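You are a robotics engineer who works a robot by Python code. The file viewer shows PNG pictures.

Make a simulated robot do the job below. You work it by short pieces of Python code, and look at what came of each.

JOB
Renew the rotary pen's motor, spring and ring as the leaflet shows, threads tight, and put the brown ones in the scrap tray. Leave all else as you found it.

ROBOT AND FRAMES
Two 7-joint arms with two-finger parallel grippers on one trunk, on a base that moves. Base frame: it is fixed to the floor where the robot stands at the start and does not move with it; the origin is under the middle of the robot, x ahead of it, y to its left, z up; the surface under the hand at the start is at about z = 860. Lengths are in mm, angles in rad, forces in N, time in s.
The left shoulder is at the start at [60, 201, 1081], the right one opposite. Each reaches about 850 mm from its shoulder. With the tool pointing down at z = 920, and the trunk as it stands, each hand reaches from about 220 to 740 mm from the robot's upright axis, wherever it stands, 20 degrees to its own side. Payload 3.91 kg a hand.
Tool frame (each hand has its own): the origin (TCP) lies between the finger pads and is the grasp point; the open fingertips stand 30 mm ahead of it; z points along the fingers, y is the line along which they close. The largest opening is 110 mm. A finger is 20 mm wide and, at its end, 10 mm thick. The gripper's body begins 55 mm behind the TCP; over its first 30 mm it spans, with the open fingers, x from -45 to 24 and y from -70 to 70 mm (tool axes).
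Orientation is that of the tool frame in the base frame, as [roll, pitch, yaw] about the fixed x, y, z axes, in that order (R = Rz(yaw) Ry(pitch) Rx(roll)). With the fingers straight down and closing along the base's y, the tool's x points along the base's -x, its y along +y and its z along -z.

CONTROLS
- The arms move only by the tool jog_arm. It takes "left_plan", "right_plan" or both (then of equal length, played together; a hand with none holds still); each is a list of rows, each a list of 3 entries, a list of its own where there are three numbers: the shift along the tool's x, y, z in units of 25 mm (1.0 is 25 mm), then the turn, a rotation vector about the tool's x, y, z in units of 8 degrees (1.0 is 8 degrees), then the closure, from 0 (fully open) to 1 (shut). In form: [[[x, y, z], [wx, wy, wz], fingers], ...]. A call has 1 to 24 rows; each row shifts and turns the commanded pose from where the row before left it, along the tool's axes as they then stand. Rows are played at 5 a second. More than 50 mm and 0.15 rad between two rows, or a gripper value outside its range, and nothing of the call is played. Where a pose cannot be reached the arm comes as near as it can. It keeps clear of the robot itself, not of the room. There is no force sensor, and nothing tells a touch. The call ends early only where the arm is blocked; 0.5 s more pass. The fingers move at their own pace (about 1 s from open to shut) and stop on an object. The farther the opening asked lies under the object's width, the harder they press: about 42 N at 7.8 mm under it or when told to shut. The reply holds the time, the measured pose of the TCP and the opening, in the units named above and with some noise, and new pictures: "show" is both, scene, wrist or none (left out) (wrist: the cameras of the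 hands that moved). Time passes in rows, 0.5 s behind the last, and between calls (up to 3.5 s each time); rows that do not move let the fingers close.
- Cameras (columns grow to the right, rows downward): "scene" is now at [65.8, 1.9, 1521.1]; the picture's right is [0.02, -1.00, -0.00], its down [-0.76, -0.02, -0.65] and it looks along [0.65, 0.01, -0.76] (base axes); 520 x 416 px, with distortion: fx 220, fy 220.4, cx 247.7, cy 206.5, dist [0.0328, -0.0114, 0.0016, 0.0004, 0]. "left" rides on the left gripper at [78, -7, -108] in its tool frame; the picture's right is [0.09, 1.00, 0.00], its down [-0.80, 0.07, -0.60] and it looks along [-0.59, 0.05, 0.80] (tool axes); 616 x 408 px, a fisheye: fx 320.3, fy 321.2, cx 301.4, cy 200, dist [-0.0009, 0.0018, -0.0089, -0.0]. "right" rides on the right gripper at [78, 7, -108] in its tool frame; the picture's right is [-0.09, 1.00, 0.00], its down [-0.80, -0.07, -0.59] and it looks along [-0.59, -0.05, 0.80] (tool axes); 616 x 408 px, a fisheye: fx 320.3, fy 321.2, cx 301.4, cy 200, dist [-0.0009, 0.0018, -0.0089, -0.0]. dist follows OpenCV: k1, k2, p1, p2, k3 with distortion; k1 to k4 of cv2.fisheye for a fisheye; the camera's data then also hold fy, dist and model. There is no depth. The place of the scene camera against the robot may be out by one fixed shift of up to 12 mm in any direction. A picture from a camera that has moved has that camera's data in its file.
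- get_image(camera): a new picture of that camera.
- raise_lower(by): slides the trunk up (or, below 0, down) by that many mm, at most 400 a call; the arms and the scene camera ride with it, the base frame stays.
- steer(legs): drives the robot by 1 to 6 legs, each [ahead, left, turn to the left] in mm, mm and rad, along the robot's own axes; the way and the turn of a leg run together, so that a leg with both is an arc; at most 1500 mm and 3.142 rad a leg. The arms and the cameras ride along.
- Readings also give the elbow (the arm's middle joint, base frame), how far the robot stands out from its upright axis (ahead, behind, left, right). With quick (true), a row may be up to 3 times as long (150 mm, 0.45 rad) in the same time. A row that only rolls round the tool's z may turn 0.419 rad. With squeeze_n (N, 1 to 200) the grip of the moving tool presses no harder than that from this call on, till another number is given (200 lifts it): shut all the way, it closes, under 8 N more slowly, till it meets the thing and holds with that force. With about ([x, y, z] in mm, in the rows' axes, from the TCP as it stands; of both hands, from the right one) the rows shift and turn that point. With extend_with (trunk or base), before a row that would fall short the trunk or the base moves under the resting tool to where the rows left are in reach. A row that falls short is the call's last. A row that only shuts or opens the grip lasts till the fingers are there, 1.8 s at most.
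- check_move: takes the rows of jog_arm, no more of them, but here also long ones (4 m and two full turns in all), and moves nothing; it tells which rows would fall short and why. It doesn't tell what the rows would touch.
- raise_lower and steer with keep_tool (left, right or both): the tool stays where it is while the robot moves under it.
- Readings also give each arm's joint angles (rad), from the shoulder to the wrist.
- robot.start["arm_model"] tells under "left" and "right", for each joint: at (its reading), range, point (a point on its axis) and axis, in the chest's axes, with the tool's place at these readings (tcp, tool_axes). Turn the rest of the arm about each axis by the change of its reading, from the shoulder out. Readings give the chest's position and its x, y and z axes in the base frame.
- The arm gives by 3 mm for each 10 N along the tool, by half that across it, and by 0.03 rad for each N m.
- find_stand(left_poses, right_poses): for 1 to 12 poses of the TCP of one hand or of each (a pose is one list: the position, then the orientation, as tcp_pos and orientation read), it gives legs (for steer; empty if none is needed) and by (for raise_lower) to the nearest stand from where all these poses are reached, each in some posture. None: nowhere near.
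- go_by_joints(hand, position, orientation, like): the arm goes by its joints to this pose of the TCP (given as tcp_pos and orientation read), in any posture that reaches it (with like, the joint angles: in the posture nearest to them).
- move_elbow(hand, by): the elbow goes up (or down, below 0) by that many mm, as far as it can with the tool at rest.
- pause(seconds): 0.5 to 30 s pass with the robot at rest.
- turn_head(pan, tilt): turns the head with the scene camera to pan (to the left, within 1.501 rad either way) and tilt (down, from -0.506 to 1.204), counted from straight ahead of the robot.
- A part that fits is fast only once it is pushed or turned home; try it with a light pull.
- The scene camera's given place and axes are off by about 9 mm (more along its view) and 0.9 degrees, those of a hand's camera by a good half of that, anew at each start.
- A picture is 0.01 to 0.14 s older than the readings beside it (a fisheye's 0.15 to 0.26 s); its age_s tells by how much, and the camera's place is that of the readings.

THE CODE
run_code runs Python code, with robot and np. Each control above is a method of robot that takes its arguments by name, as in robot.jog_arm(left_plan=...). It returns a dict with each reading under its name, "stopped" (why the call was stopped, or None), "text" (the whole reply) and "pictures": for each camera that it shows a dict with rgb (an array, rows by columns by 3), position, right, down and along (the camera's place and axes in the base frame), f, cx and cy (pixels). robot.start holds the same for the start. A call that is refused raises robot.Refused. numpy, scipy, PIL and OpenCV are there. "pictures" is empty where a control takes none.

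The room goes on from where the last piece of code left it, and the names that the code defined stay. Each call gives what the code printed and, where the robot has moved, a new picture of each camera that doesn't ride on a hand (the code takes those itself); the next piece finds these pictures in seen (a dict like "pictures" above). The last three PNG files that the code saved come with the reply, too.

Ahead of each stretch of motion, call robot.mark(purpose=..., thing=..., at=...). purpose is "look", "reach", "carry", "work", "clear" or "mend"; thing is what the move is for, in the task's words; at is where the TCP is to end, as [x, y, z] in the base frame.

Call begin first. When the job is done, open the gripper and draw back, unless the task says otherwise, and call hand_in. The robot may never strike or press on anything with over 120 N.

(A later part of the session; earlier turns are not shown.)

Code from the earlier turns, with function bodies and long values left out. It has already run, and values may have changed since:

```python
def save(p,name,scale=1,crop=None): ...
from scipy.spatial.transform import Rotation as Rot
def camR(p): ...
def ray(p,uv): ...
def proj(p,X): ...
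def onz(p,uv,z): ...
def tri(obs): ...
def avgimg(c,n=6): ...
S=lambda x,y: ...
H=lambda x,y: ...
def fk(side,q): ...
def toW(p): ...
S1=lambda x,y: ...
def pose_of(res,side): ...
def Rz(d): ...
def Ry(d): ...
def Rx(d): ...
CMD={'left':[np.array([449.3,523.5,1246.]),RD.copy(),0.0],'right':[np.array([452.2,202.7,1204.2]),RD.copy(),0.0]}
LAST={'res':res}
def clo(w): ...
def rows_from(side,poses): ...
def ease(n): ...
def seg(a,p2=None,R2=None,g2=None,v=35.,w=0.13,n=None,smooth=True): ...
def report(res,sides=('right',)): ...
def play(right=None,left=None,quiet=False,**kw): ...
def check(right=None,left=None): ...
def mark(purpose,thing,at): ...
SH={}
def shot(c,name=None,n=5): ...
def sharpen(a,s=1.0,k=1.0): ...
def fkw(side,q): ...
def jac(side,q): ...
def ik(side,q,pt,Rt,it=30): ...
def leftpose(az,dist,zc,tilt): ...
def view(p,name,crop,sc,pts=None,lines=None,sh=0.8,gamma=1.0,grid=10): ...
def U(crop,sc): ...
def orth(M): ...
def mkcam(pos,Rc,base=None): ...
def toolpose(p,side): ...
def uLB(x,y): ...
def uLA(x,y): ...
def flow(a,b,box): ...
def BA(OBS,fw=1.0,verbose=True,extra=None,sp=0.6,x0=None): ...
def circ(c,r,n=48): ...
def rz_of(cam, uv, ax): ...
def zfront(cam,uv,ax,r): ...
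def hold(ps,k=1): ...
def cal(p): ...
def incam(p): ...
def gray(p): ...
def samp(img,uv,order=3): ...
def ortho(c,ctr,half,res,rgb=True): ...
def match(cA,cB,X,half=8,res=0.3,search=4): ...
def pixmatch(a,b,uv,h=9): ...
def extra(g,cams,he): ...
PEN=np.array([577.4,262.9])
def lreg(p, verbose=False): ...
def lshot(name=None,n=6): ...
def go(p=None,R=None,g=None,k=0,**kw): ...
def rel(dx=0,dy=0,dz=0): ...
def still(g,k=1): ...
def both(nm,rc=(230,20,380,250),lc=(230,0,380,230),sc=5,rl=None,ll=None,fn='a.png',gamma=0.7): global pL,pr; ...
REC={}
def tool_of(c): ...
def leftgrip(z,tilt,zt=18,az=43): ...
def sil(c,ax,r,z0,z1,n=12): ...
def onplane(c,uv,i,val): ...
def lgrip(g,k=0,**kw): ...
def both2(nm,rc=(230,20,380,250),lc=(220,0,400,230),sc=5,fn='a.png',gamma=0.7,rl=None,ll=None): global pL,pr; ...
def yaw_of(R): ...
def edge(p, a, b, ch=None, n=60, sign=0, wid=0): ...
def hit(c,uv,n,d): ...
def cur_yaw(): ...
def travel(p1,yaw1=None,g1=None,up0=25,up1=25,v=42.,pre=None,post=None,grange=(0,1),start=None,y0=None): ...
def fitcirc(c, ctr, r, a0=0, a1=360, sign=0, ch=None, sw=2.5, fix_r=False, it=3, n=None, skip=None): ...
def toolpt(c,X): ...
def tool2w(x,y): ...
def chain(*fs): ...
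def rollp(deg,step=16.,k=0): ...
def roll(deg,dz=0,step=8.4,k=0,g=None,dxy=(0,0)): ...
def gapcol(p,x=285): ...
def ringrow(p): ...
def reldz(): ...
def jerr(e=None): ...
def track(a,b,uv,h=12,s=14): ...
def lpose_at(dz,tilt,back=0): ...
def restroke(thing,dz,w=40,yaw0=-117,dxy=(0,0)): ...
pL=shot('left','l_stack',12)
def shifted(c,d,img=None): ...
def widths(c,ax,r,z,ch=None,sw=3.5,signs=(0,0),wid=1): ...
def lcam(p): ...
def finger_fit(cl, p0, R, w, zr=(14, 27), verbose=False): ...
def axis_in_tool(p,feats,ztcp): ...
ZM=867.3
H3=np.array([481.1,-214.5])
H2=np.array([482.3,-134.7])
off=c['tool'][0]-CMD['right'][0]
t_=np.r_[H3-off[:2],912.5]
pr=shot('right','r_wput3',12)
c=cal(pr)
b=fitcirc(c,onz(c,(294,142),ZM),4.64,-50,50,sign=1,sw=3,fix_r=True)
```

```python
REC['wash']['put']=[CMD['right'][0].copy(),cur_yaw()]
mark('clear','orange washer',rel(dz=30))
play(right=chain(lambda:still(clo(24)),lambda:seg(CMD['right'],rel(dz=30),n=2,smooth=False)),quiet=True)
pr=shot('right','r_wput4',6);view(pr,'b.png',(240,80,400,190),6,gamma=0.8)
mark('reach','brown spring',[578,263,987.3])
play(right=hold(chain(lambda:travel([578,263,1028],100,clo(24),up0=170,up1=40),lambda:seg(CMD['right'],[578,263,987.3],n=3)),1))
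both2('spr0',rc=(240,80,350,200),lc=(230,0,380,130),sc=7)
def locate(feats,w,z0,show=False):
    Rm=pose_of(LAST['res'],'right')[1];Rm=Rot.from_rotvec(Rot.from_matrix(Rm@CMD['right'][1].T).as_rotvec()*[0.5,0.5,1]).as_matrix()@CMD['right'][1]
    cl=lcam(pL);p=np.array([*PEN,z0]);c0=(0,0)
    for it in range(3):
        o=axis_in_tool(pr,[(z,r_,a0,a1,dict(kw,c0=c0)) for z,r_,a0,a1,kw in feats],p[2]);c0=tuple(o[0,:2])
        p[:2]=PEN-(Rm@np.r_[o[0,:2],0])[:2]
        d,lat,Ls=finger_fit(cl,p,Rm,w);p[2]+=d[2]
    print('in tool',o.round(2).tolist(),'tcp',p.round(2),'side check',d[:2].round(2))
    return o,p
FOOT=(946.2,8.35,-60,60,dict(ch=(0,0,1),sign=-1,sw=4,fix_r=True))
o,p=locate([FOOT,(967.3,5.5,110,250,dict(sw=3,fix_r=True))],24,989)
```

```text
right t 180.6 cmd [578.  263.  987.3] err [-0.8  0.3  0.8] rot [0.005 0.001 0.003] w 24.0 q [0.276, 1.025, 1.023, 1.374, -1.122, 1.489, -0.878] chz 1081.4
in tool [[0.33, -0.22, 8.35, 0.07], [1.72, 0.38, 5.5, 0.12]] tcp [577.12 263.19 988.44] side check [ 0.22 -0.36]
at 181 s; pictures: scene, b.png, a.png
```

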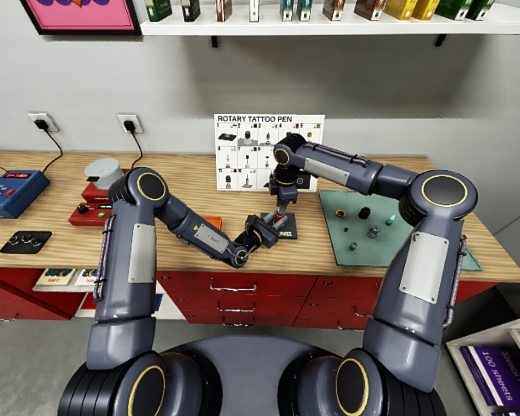

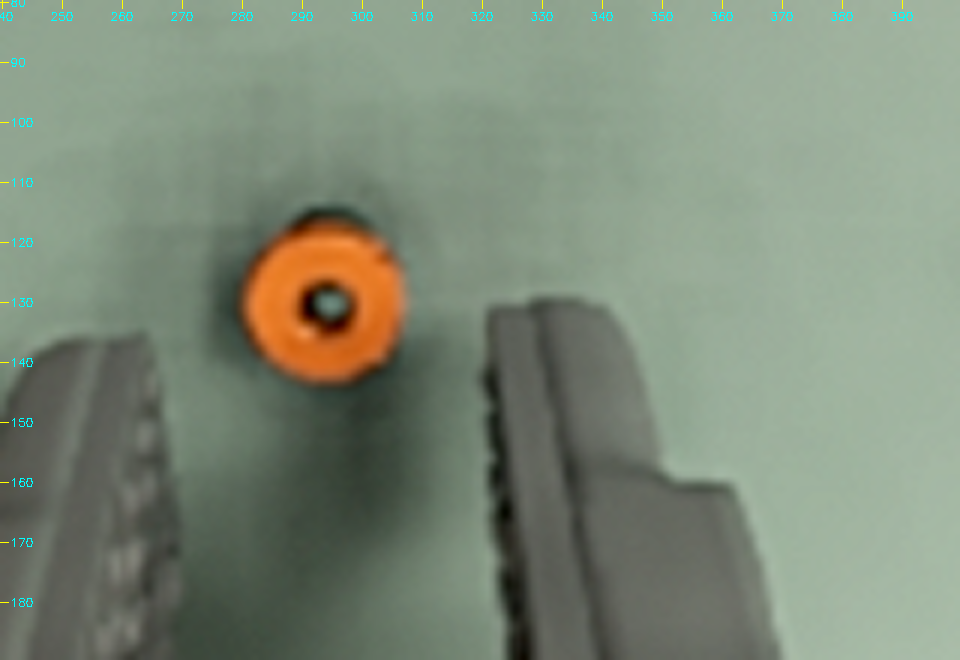

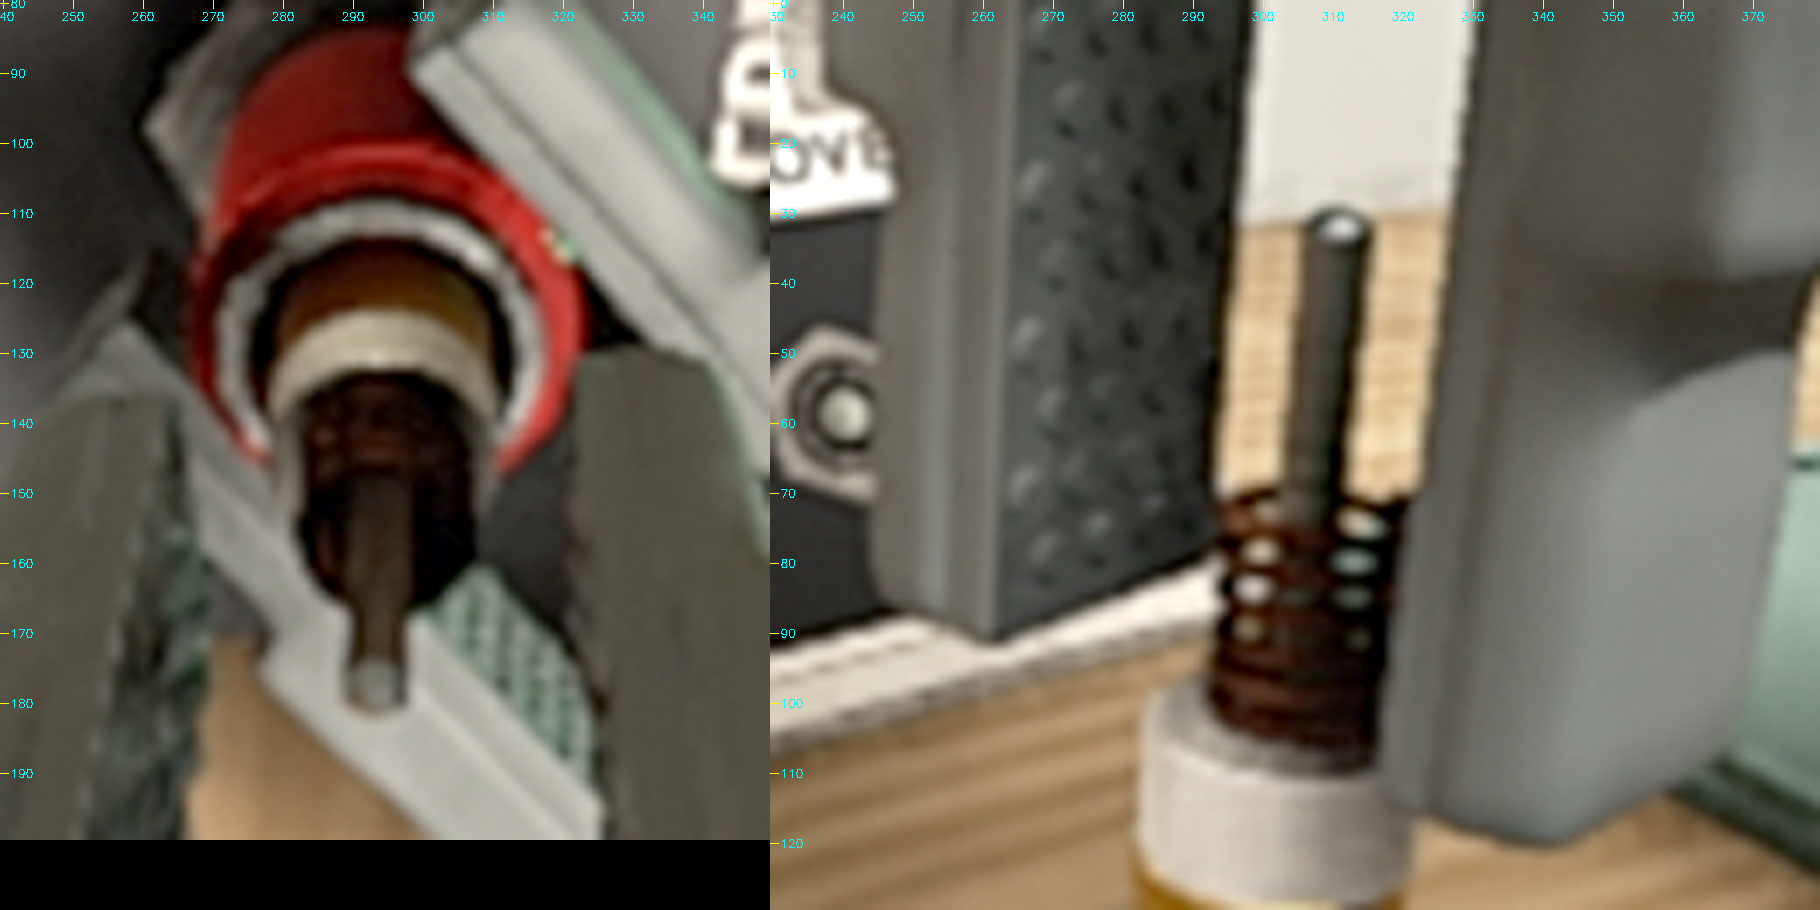

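```python
play(right=still(1.0),squeeze_n=10)
mark('carry','brown spring to the scrap tray',[548,507,897])
go(rel(dz=35),n=6,k=0)
both2('spr1',rc=(240,80,350,200),lc=(230,0,380,180),sc=6)
```

```text
right t 181.9 cmd [578.  263.  987.3] err [0.  1.2 1.7] rot [0.004 0.004 0.002] w 11.2 q [0.274, 1.025, 1.023, 1.368, -1.117, 1.492, -0.881] chz 1081.4
right t 184.3 cmd [ 578.   263.  1022.3] err [-0.1 -1.3  0.7] rot [0.004 0.006 0.004] w 11.2 q [0.257, 0.984, 1.056, 1.323, -1.084, 1.562, -0.904] chz 1080.4
at 184 s; pictures: scene, a.png
```

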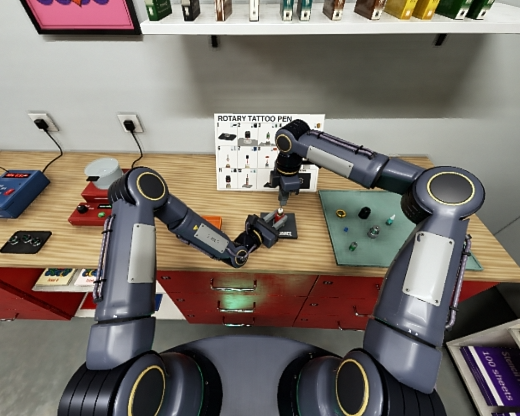

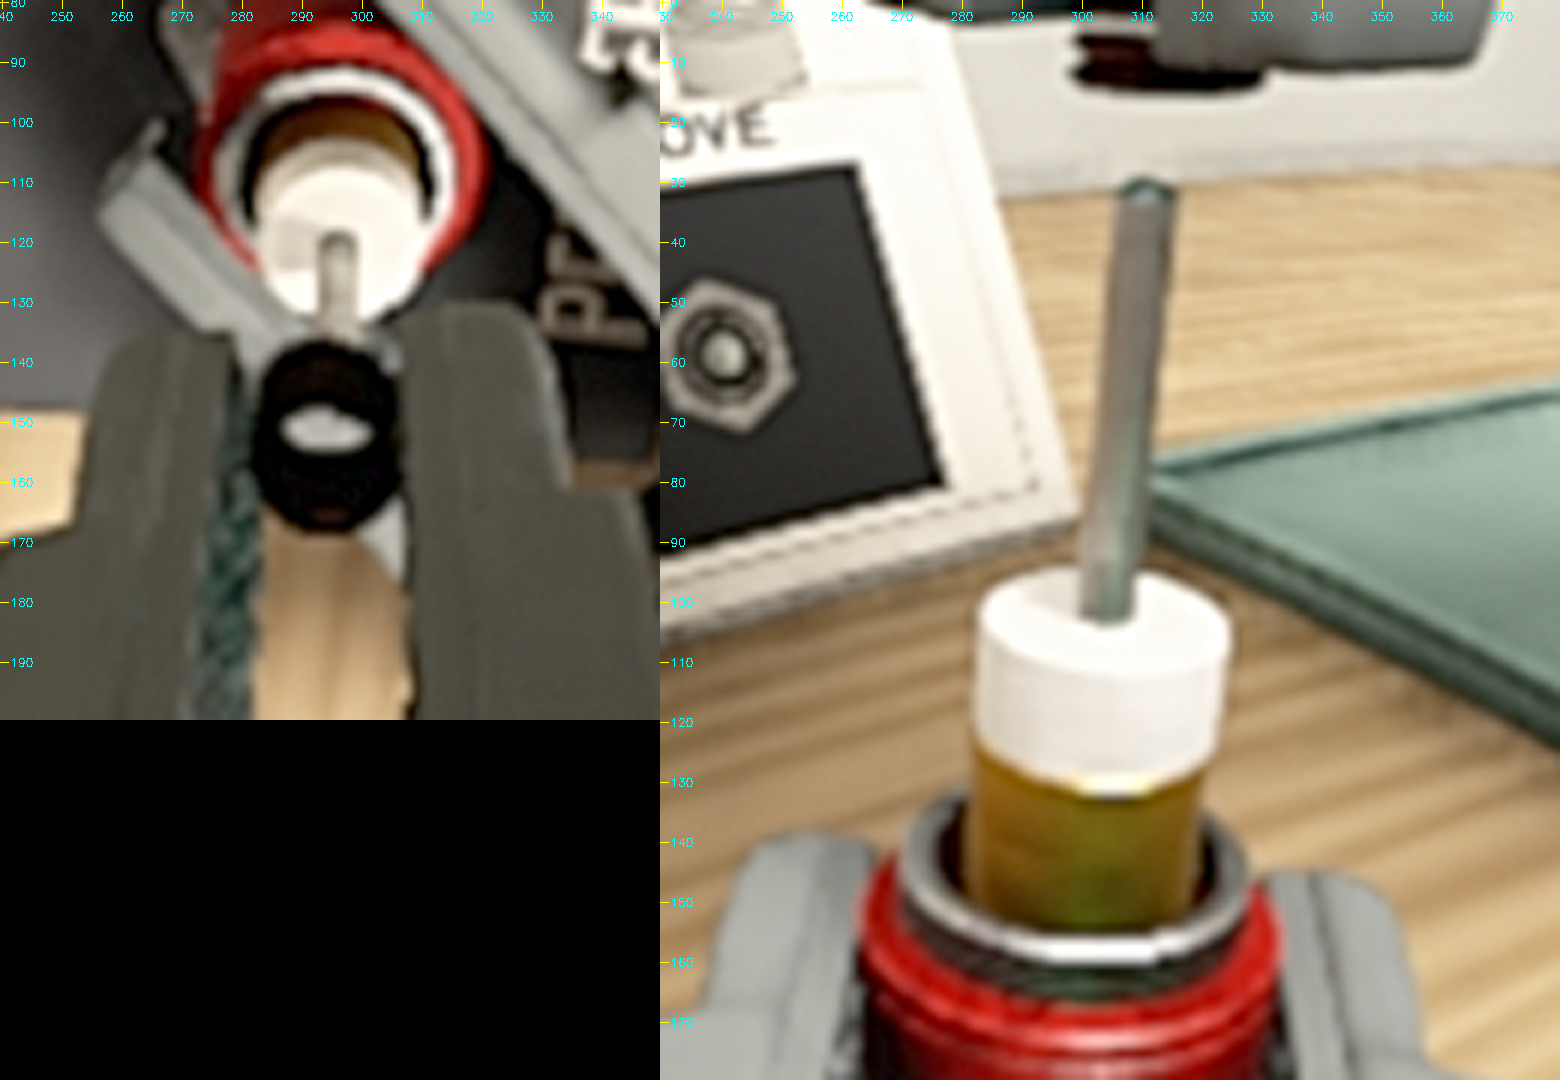

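```python
ps=travel([542,511,930],170,up0=50,up1=190);check(right=(ps+seg(ps[-1],[542,511,897],n=3))[:24])
play(right=hold(ps,1))
pr=shot('right','r_tray2',6);c=cal(pr)
view(pr,'a.png',(110,10,480,260),4,gamma=0.8,grid=20,lines=[proj(c,np.array([[542+a,511+b,865] for a,b in((-10,-19),(-10,19),(10,19),(10,-19),(-10,-19))]))])
```

```text
every row is in reach
right t 187.5 cmd [542. 511. 930.] err [-1.2 -0.3  1.9] rot [0.004 0.    0.002] w 11.2 q [-0.253, 1.429, 1.019, 1.018, -1.276, 1.513, -1.791] chz 1082.1
at 188 s; pictures: scene, a.png
```

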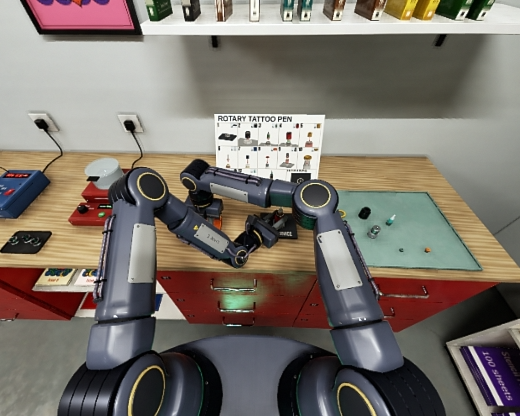

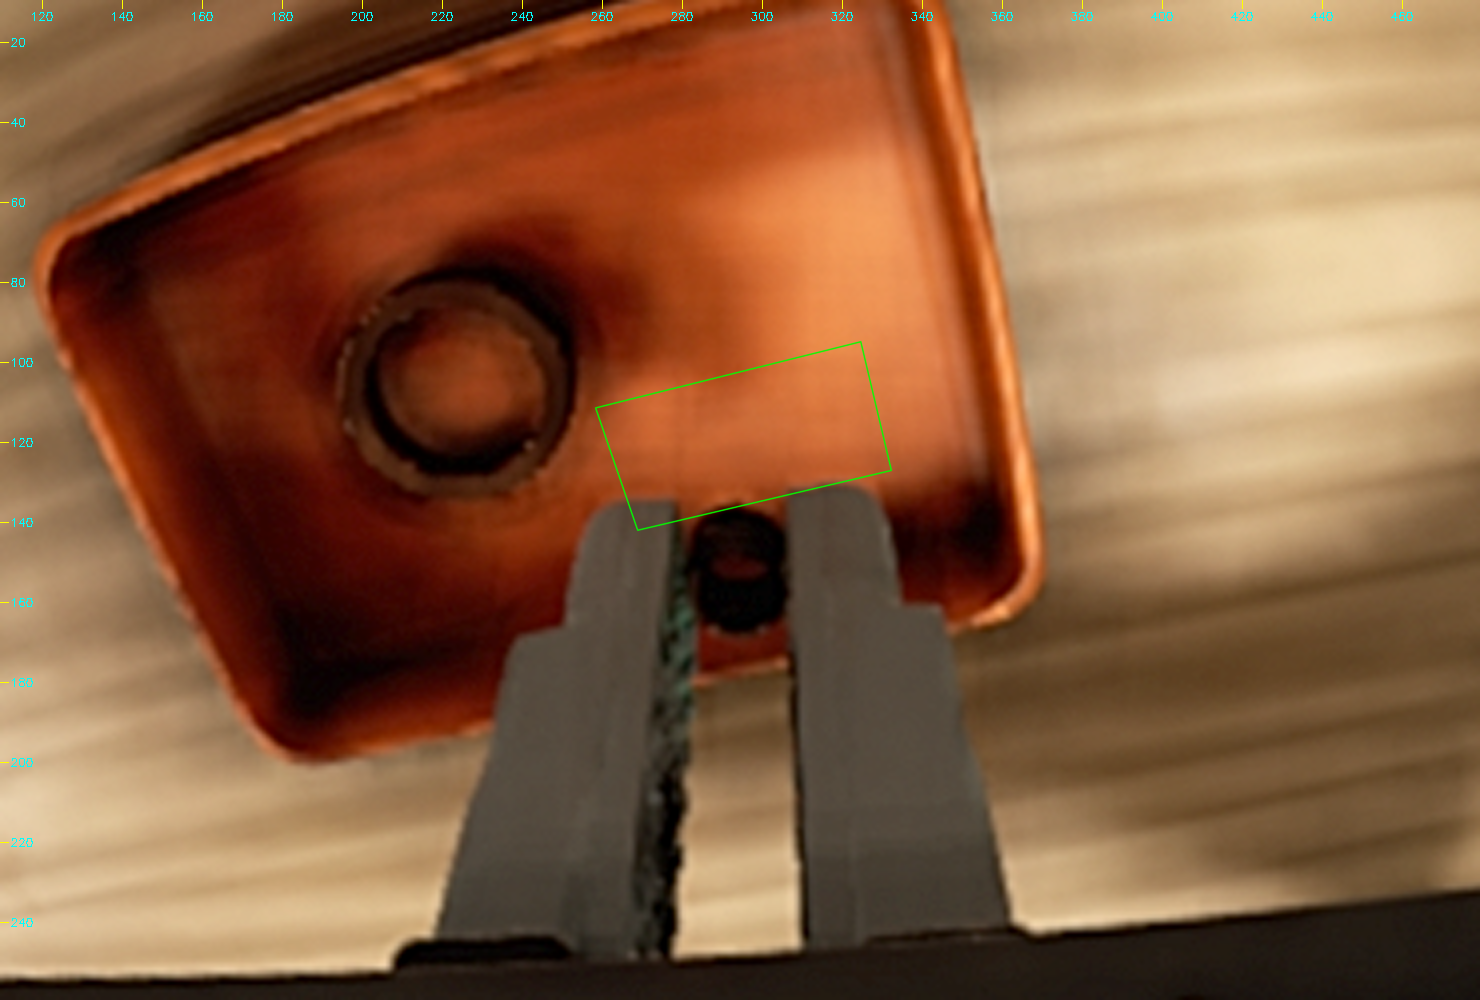

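```python
go([542,509.5,895.8],n=4)
mark('clear','brown spring',rel(dz=40))
play(right=chain(lambda:still(clo(19)),lambda:seg(CMD['right'],rel(dz=40),n=2,smooth=False)),quiet=True)
pr=shot('right','r_tray3',4);view(pr,'b.png',(110,10,400,220),3,gamma=0.8,grid=20)
mark('reach','plunger',[578,263,976.6])
play(right=hold(chain(lambda:travel([578,263,1028],100,clo(28),up0=190,up1=50),lambda:seg(CMD['right'],[578,263,976.6],n=3)),1))
both2('pl0',rc=(240,80,350,210),lc=(230,20,380,170),sc=6)
o,p=locate([FOOT,(955.6,8.35,120,240,dict(sw=3,fix_r=True,skip=[(160,200)]))],28,978)
```

```text
right t 188.7 cmd [542.  509.5 895.8] err [-1.2 -0.1  1. ] rot [ 0.004 -0.001  0.002] w 11.2 q [-0.229, 1.475, 1.002, 1.037, -1.311, 1.463, -1.78] chz 1080.1
right t 193.6 cmd [578.  263.  976.6] err [-0.8 -1.   0.2] rot [ 0.001  0.003 -0.002] w 28.1 q [0.284, 1.042, 1.018, 1.382, -1.138, 1.477, -0.869] chz 1081.0
in tool [[-2.07, -0.21, 8.35, 0.11], [-0.07, 0.37, 8.35, 0.29]] tcp [577.54 260.83 976.17] side check [-0.29 -0.7 ]
at 194 s; pictures: scene, b.png, a.png
```

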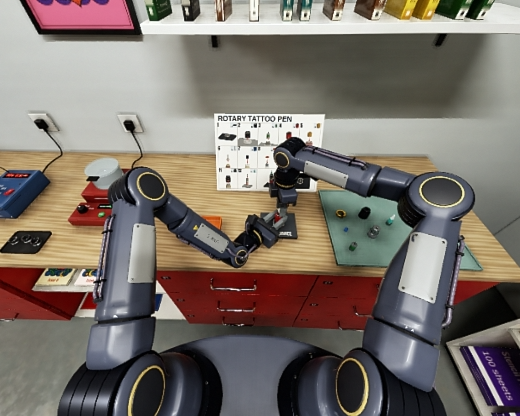

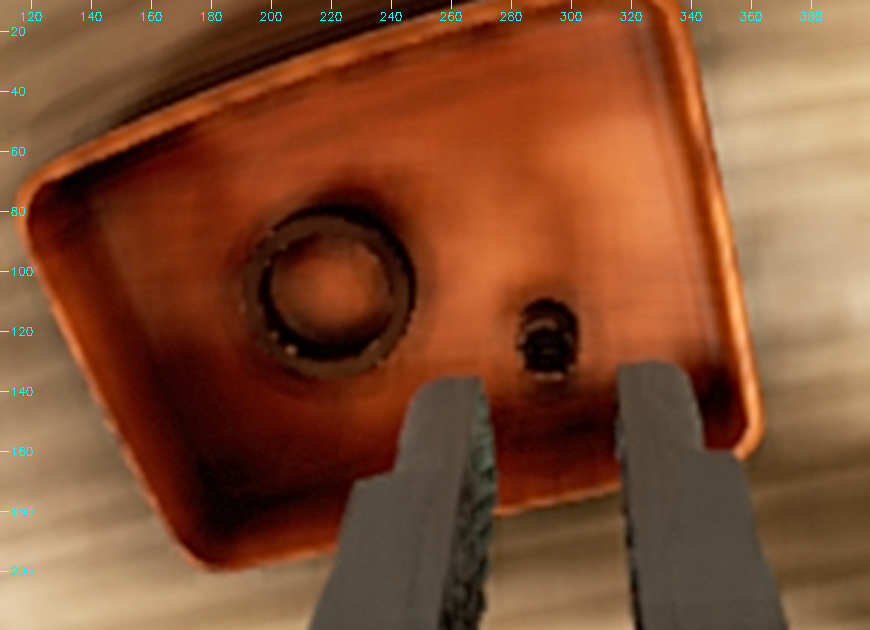

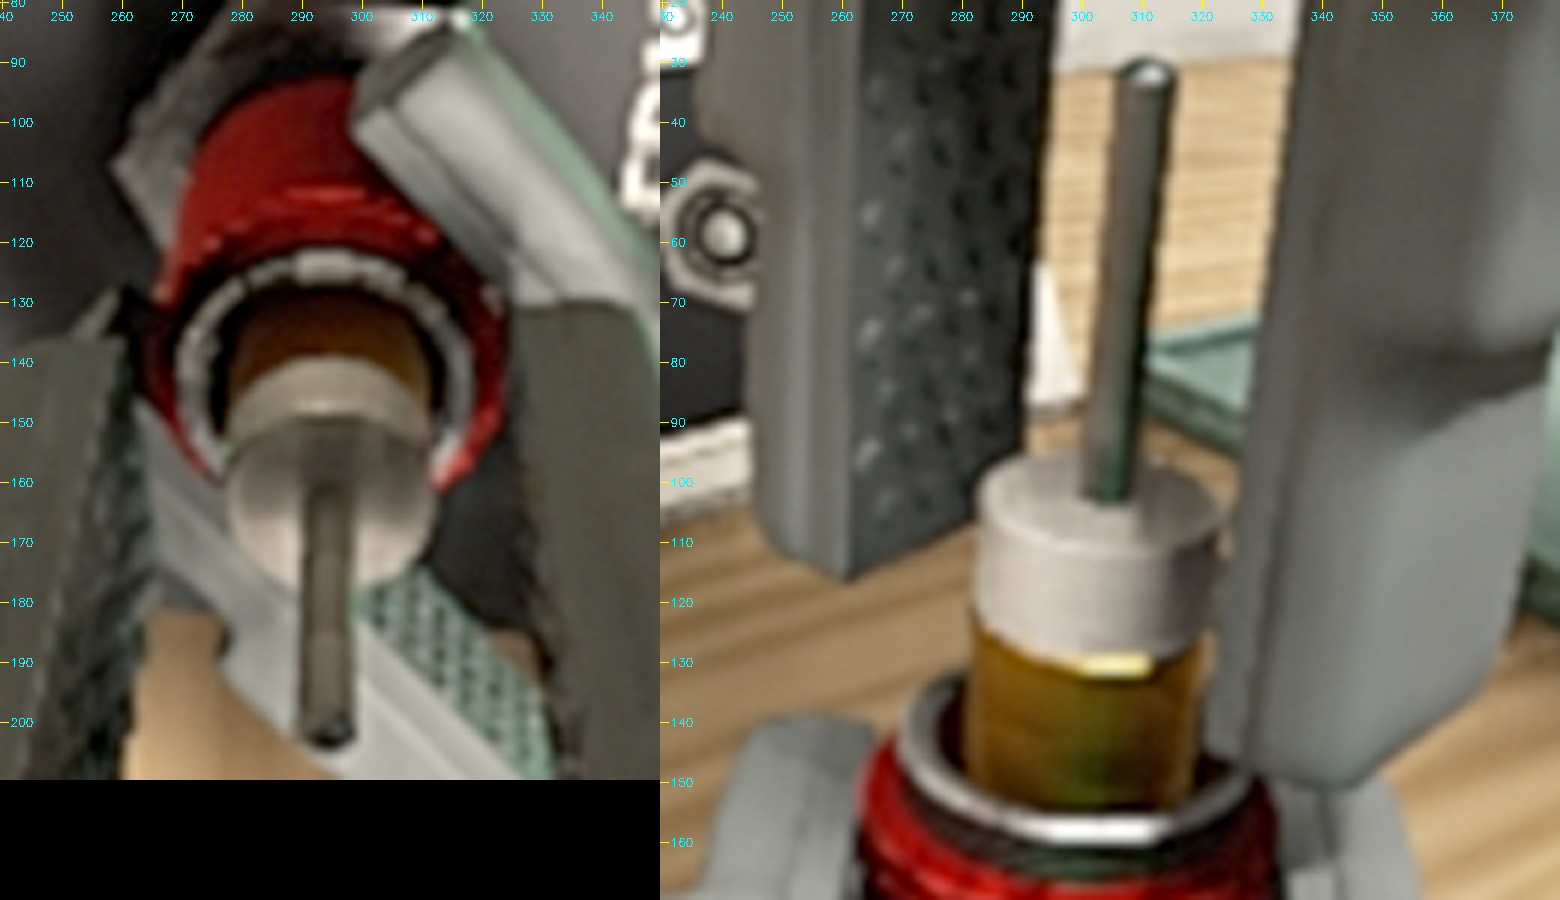

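```python
print(onplane(incam(pr),(294,201),2,976.2-983.5))
FOOT=(947.0,8.35,-60,60,dict(ch=(0,0,1),sign=-1,sw=4,fix_r=True))
t_=CMD['right'][0]+tool2w(-1.1,0)+[0,0,2.0]
play(right=chain(lambda:seg(CMD['right'],t_,n=1),lambda:still(clo(28)),lambda:still(1.0)),squeeze_n=12)
both2('pl1',rc=(240,80,350,210),lc=(230,20,380,170),sc=6,fn='b.png')
o,p=locate([FOOT],LAST['res']['right_grip_width'],978);print(onplane(incam(pr),(294,198),2,p[2]-983.5))
REC['pl']={'cmd':CMD['right'][0].copy(),'yaw':cur_yaw(),'tcp':p}
mark('carry','plunger',rel(dz=14))
go(rel(dz=14),n=4,k=1)
both2('pl2',rc=(240,80,350,210),lc=(230,20,380,170),sc=6)
```

```text
[-0.931  0.149 -7.3  ]
right t 195.3 cmd [577.8 264.1 978.6] err [-0.5 -0.7  1.5] rot [ 0.003  0.001 -0.002] w 15.0 q [0.284, 1.037, 1.019, 1.384, -1.134, 1.475, -0.869] chz 1081.1
in tool [[-0.8, -0.09, 8.35, 0.1]] tcp [577.45 262.09 978.51] side check [0.65 0.06]
[-1.245  0.093 -4.989]
right t 196.4 cmd [577.8 264.1 992.6] err [0.  0.1 1.6] rot [ 0.004  0.001 -0.   ] w 15.0 q [0.272, 1.016, 1.026, 1.365, -1.114, 1.499, -0.88] chz 1081.0
at 196 s; pictures: scene, b.png, a.png
```

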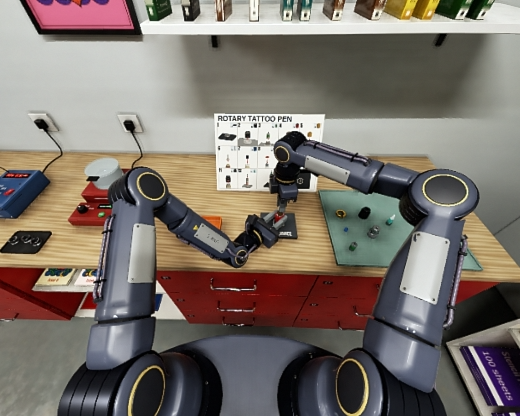

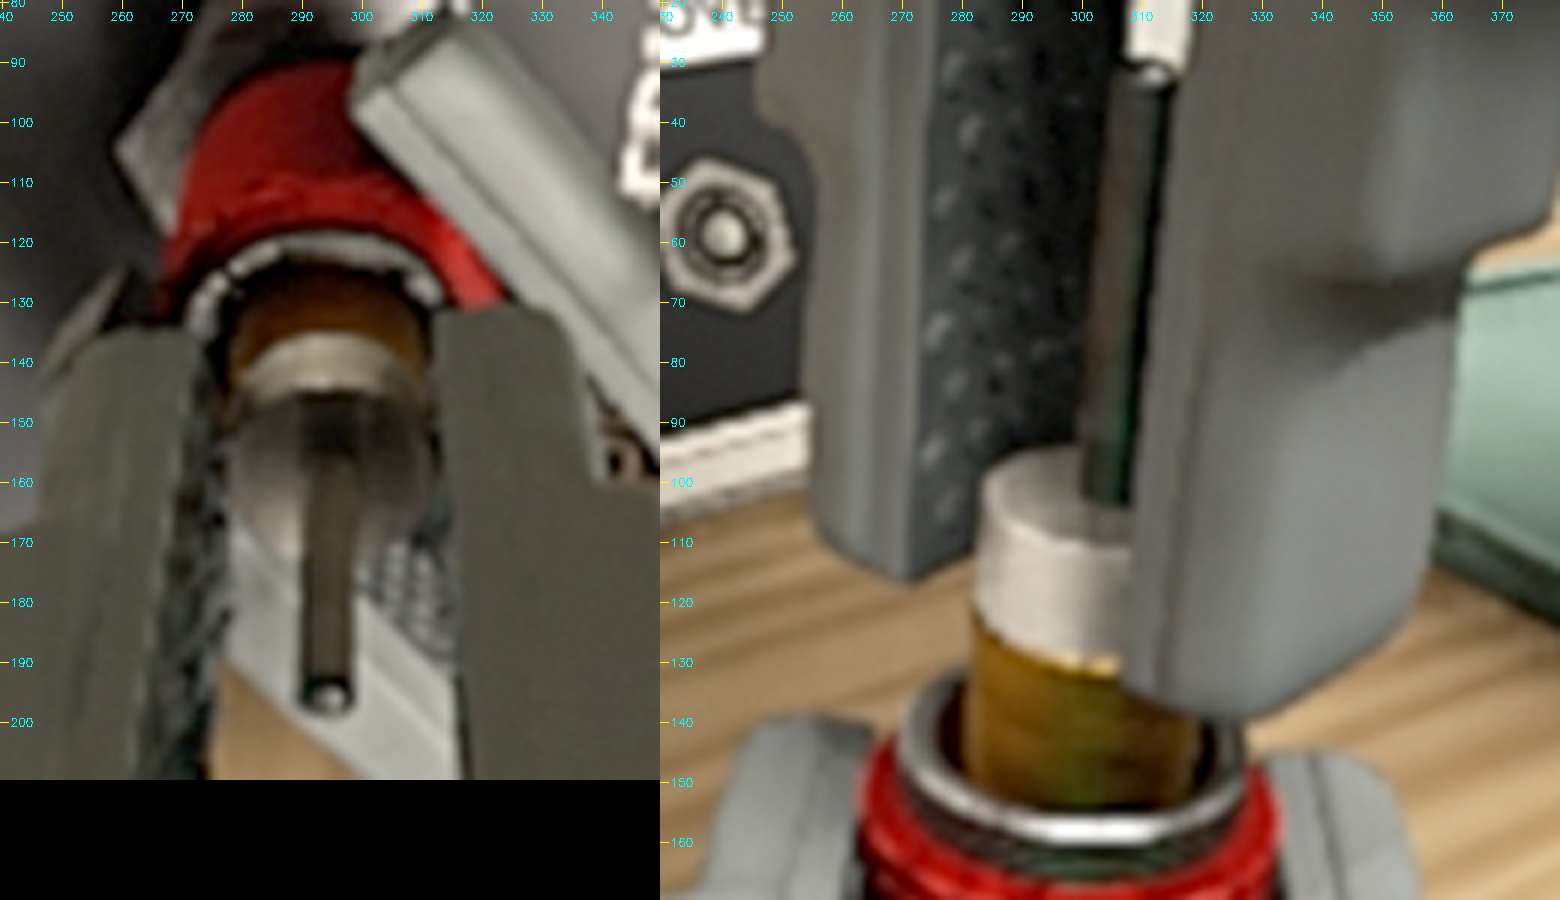

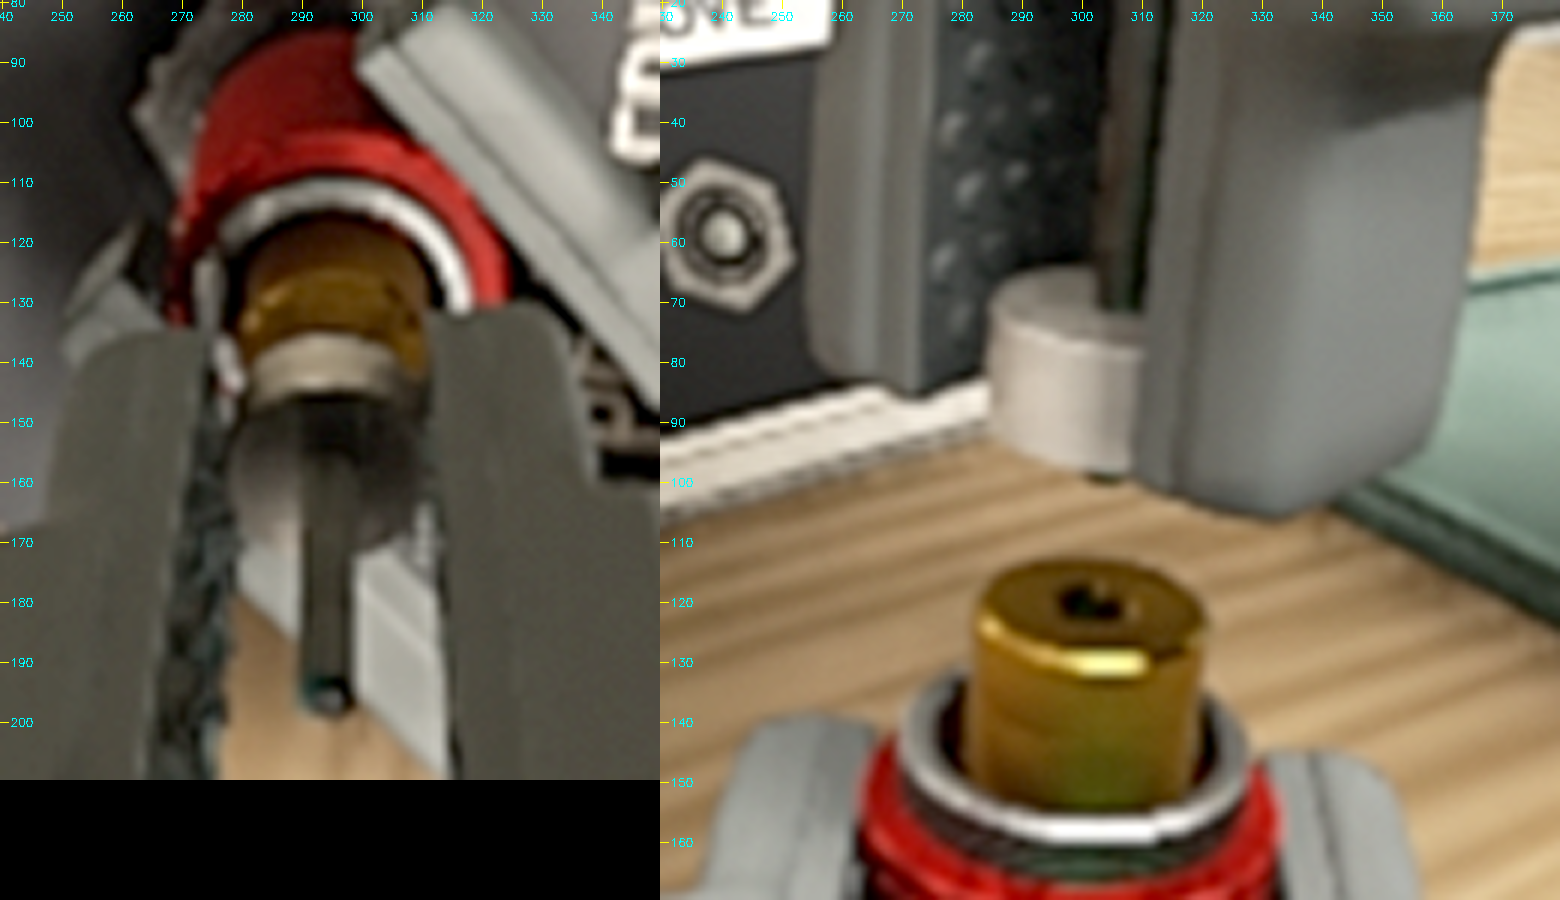

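```python
cl=lcam(pL);print('pin bottom',rz_of(cl,(303.7,99.6),PEN),'foot bot',zfront(cl,(303,98),PEN,8),'cam hole',rz_of(cl,(301.3,120.6),PEN),[rz_of(cl,u,PEN)[0] for u in((295.7,120),(307,121))])
print(fitcirc(cl,[*PEN,947.2],7.5,100,260,sw=3))
t_=np.r_[H2+[0.6,-0.8],912.5]
mark('carry','plunger to its cup',t_)
play(right=hold(chain(lambda:travel(t_+[0,0,15],45,up0=110,up1=150),lambda:seg(CMD['right'],t_,n=2)),1))
def cupcheck(nm,r_=5.59,a=55,uv=(294,139)):
    global pr,c
    pr=shot('right',nm,12);c=cal(pr)
    b=fitcirc(c,onz(c,uv,ZM),r_,-a,a,sign=1,sw=5,fix_r=True);print(c['tool'][0],b,'in tool',toolpt(c,b[0]))
    view(pr,'a.png',(260,110,330,205),10,gamma=0.7,grid=5,lines=[proj(c,circ(b[0],r_))]);return toolpt(c,b[0])
cupcheck('r_pput0')
```

```text
pin bottom (0.3443015769620388, 956.2067753673274) foot bot 960.3460717647656 cam hole (0.1519116959405622, 946.8925909525559) [-2.1030247370717916, 2.439479588153212]
(array([576.913, 263.03 , 947.2  ]), 7.483940821808754, 0.08)
right t 200.6 cmd [ 482.9 -135.5  912.5] err [ 0.4  0.5 -0.3] rot [0.003 0.    0.005] w 15.0 q [1.183, 0.794, 0.969, 1.457, -1.04, 1.213, -0.803] chz 1081.9
[ 483.069 -135.186  912.091] (array([ 482.807, -133.583,  867.3  ]), 5.59, 0.14) in tool [-0.844  1.241 44.795]
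at 201 s; pictures: scene, a.png
```

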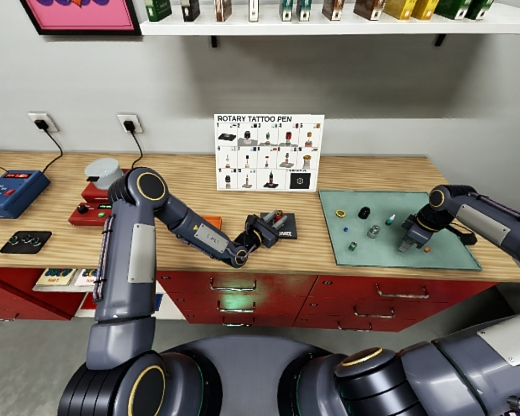

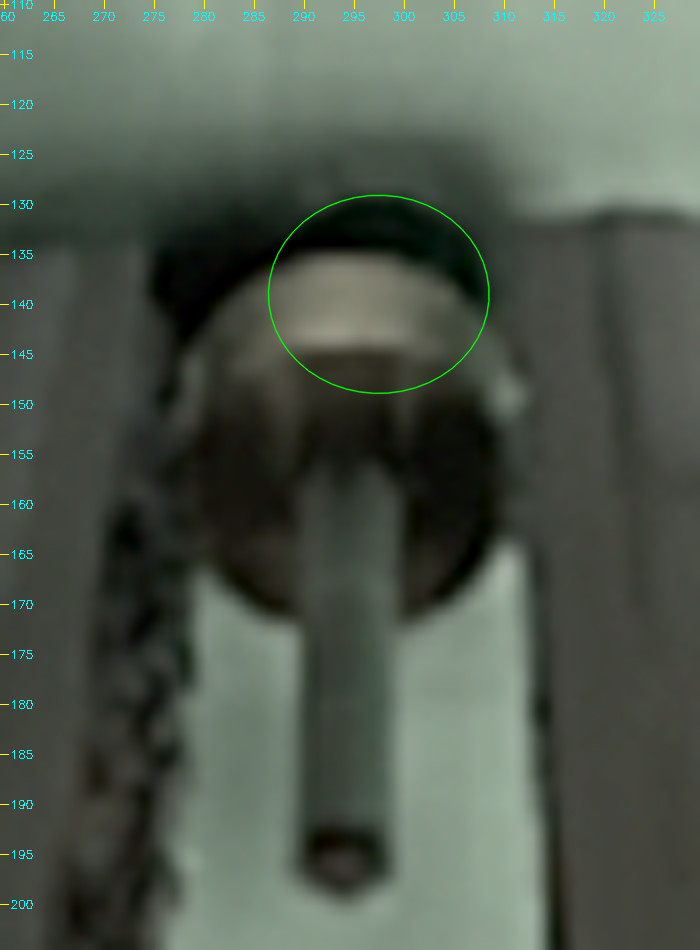

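```python
def avgf(cn,n):
    ps=[robot.get_image(camera=cn)['pictures'][cn]['rgb'].astype(np.float32) for _ in range(n)];return np.mean(ps,0)
def bright(a,k=4,g=0.7): return (255*np.clip(a*k/255,0,1)**g).astype(np.uint8)
im0=view(bright(avgf('right',20)),None,(270,115,320,160),14,grid=5,sh=0.3,lines=[proj(c,circ([482.807,-133.583,ZM],5.59))])
go(CMD['right'][0]+tool2w(-0.5,1.0)+[0,0,-1.2],n=1,k=2)
q=cupcheck('r_pput1')
im1=view(bright(avgf('right',20)),None,(270,115,320,160),14,grid=5,sh=0.3,lines=[proj(incam(pr),circ(q,5.59))])
save(np.hstack([im0,im1]),'a.png')
```

```text
right t 201.3 cmd [ 482.5 -134.4  911.3] err [-0.   0.3 -0.4] rot [ 0.002 -0.001  0.005] w 15.0 q [1.183, 0.796, 0.967, 1.461, -1.042, 1.21, -0.798] chz 1081.9
[ 482.798 -134.755  911.762] (array([ 483.287, -135.286,  867.3  ]), 5.59, 0.12) in tool [ 0.052 -0.757 44.461]
at 201 s; pictures: scene, a.png
```

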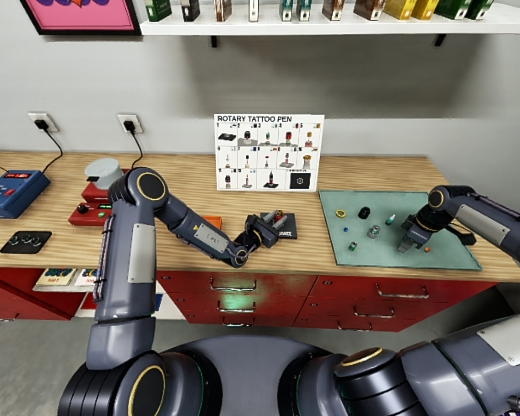

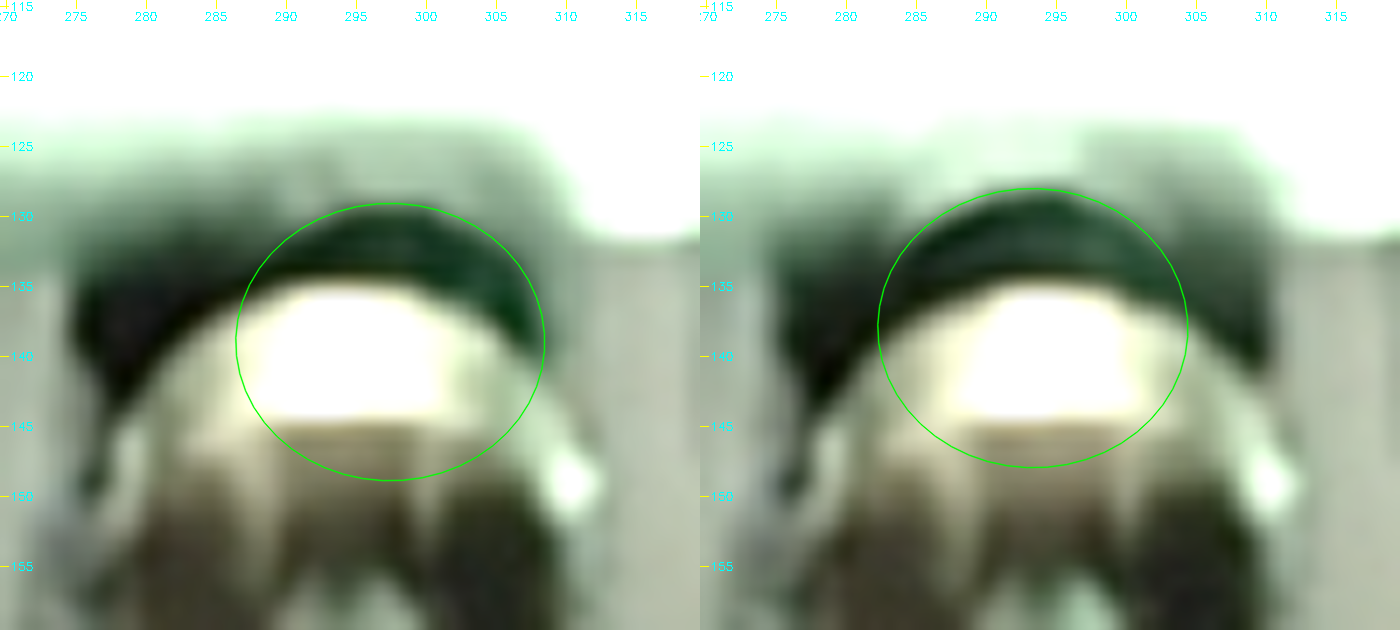

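```python
play(right=hold(chain(lambda:seg(CMD['right'],CMD['right'][0]+tool2w(0.15,-0.4)+[0,0,-0.8],n=1),lambda:seg(CMD['right'],rel(dz=-5.8),n=3)),1))
q=cupcheck('r_pput2',a=35,uv=(294,143))
im1=view(bright(avgf('right',20),3),None,(270,115,320,205),10,grid=5,sh=0.3,lines=[proj(incam(pr),circ(q,5.59))])
save(np.hstack([view(SH['r_pput1'],None,(270,115,320,205),10,gamma=0.6,grid=5),view(pr,None,(270,115,320,205),10,gamma=0.6,grid=5),im1]),'a.png')
```

```text
right t 202.4 cmd [ 482.7 -134.8  904.7] err [-1.9  0.1  2. ] rot [ 0.002 -0.001  0.005] w 15.0 q [1.182, 0.803, 0.96, 1.463, -1.047, 1.201, -0.796] chz 1082.0
[ 481.39  -134.458  906.373] (array([ 481.67 , -134.813,  867.3  ]), 5.59, 0.24) in tool [ 0.033 -0.488 39.073]
at 202 s; pictures: scene, a.png
```

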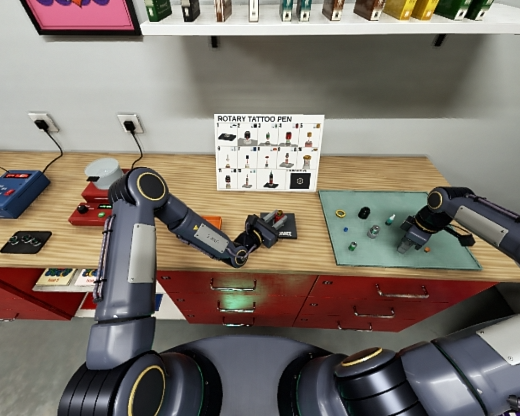

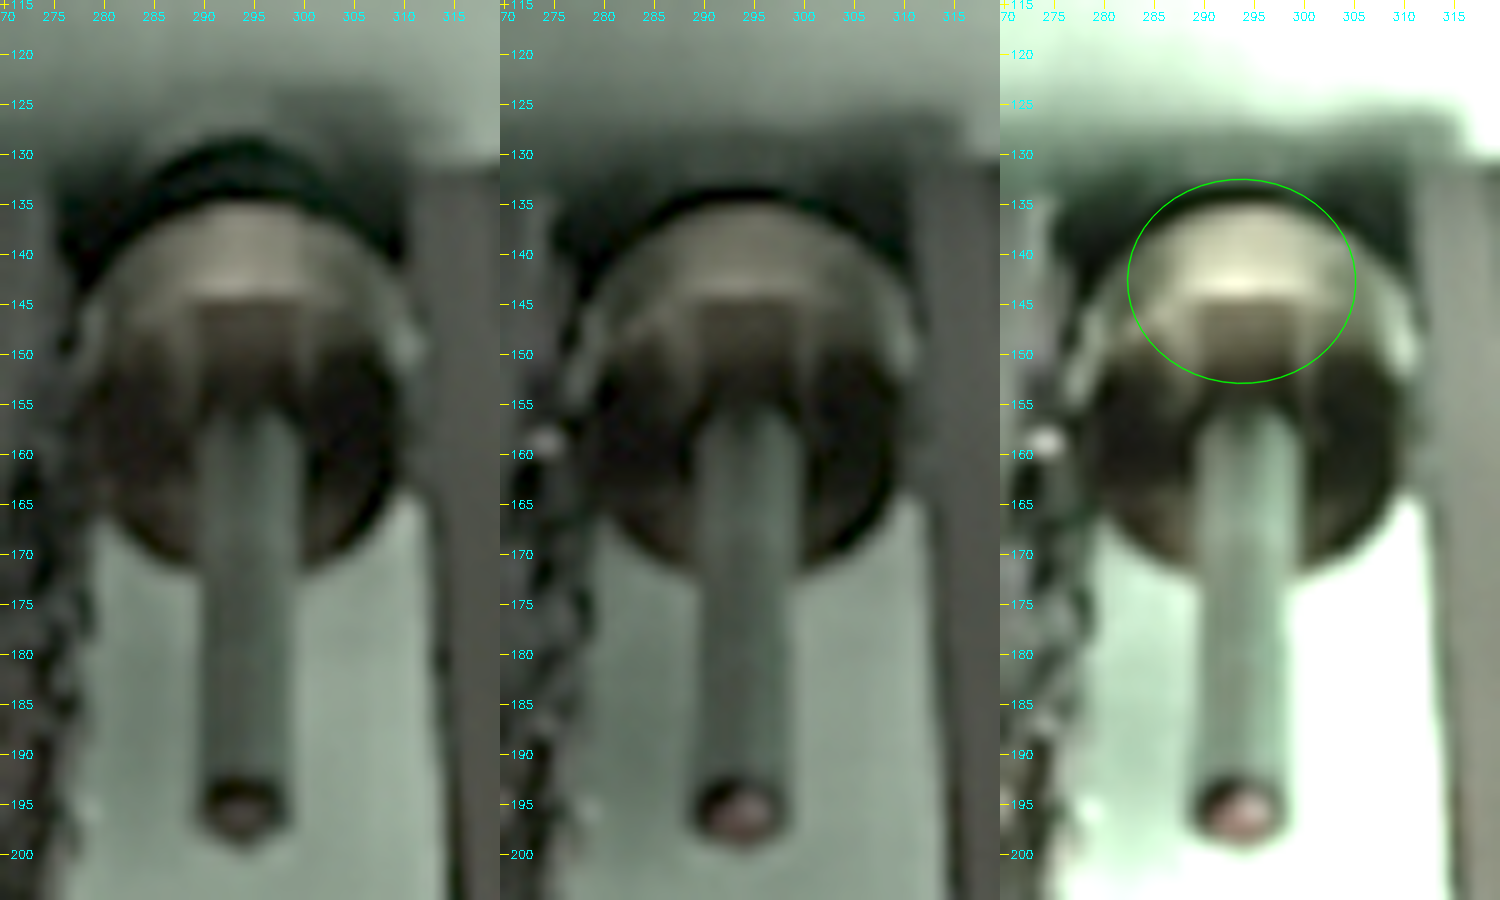

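```python
REC['pl']['put']=[CMD['right'][0].copy(),cur_yaw()]
mark('clear','plunger',rel(dz=45))
play(right=chain(lambda:still(clo(26)),lambda:seg(CMD['right'],rel(dz=45),n=3,smooth=False)),quiet=True)
pr=shot('right','r_pput3',6);view(pr,'b.png',(200,40,400,190),5,gamma=0.8)
mark('reach','cam',[578,263.3,969])
play(right=hold(chain(lambda:travel([578,263.3,1010],0,clo(26),up0=170,up1=70),lambda:seg(CMD['right'],[578,263.3,969],n=3)),1))
both2('cam0',rc=(240,90,350,210),lc=(230,60,380,180),sc=7)
CAMT=(946.6,7.5,110,250,dict(sw=3,fix_r=True));COL=(936.2,11.9,-100,100,dict(sw=2.5,sign=-1,fix_r=True))
o,p=locate([COL,CAMT,(947,2.3,0,360,dict(sw=3,sign=1))],26,970)
```

```text
right t 207.8 cmd [578.  263.3 969. ] err [-0.3 -0.4 -1.1] rot [-0.001  0.002  0.003] w 25.9 q [0.188, 0.951, 0.791, 1.391, -0.979, 1.337, 0.812] chz 1080.9
in tool [[2.01, -0.56, 11.9, 0.11], [0.86, -0.6, 7.5, 0.73], [2.43, -0.77, 2.43, 0.19]] tcp [579.41 263.47 969.81] side check [0.89 1.65]
at 208 s; pictures: scene, b.png, a.png
```

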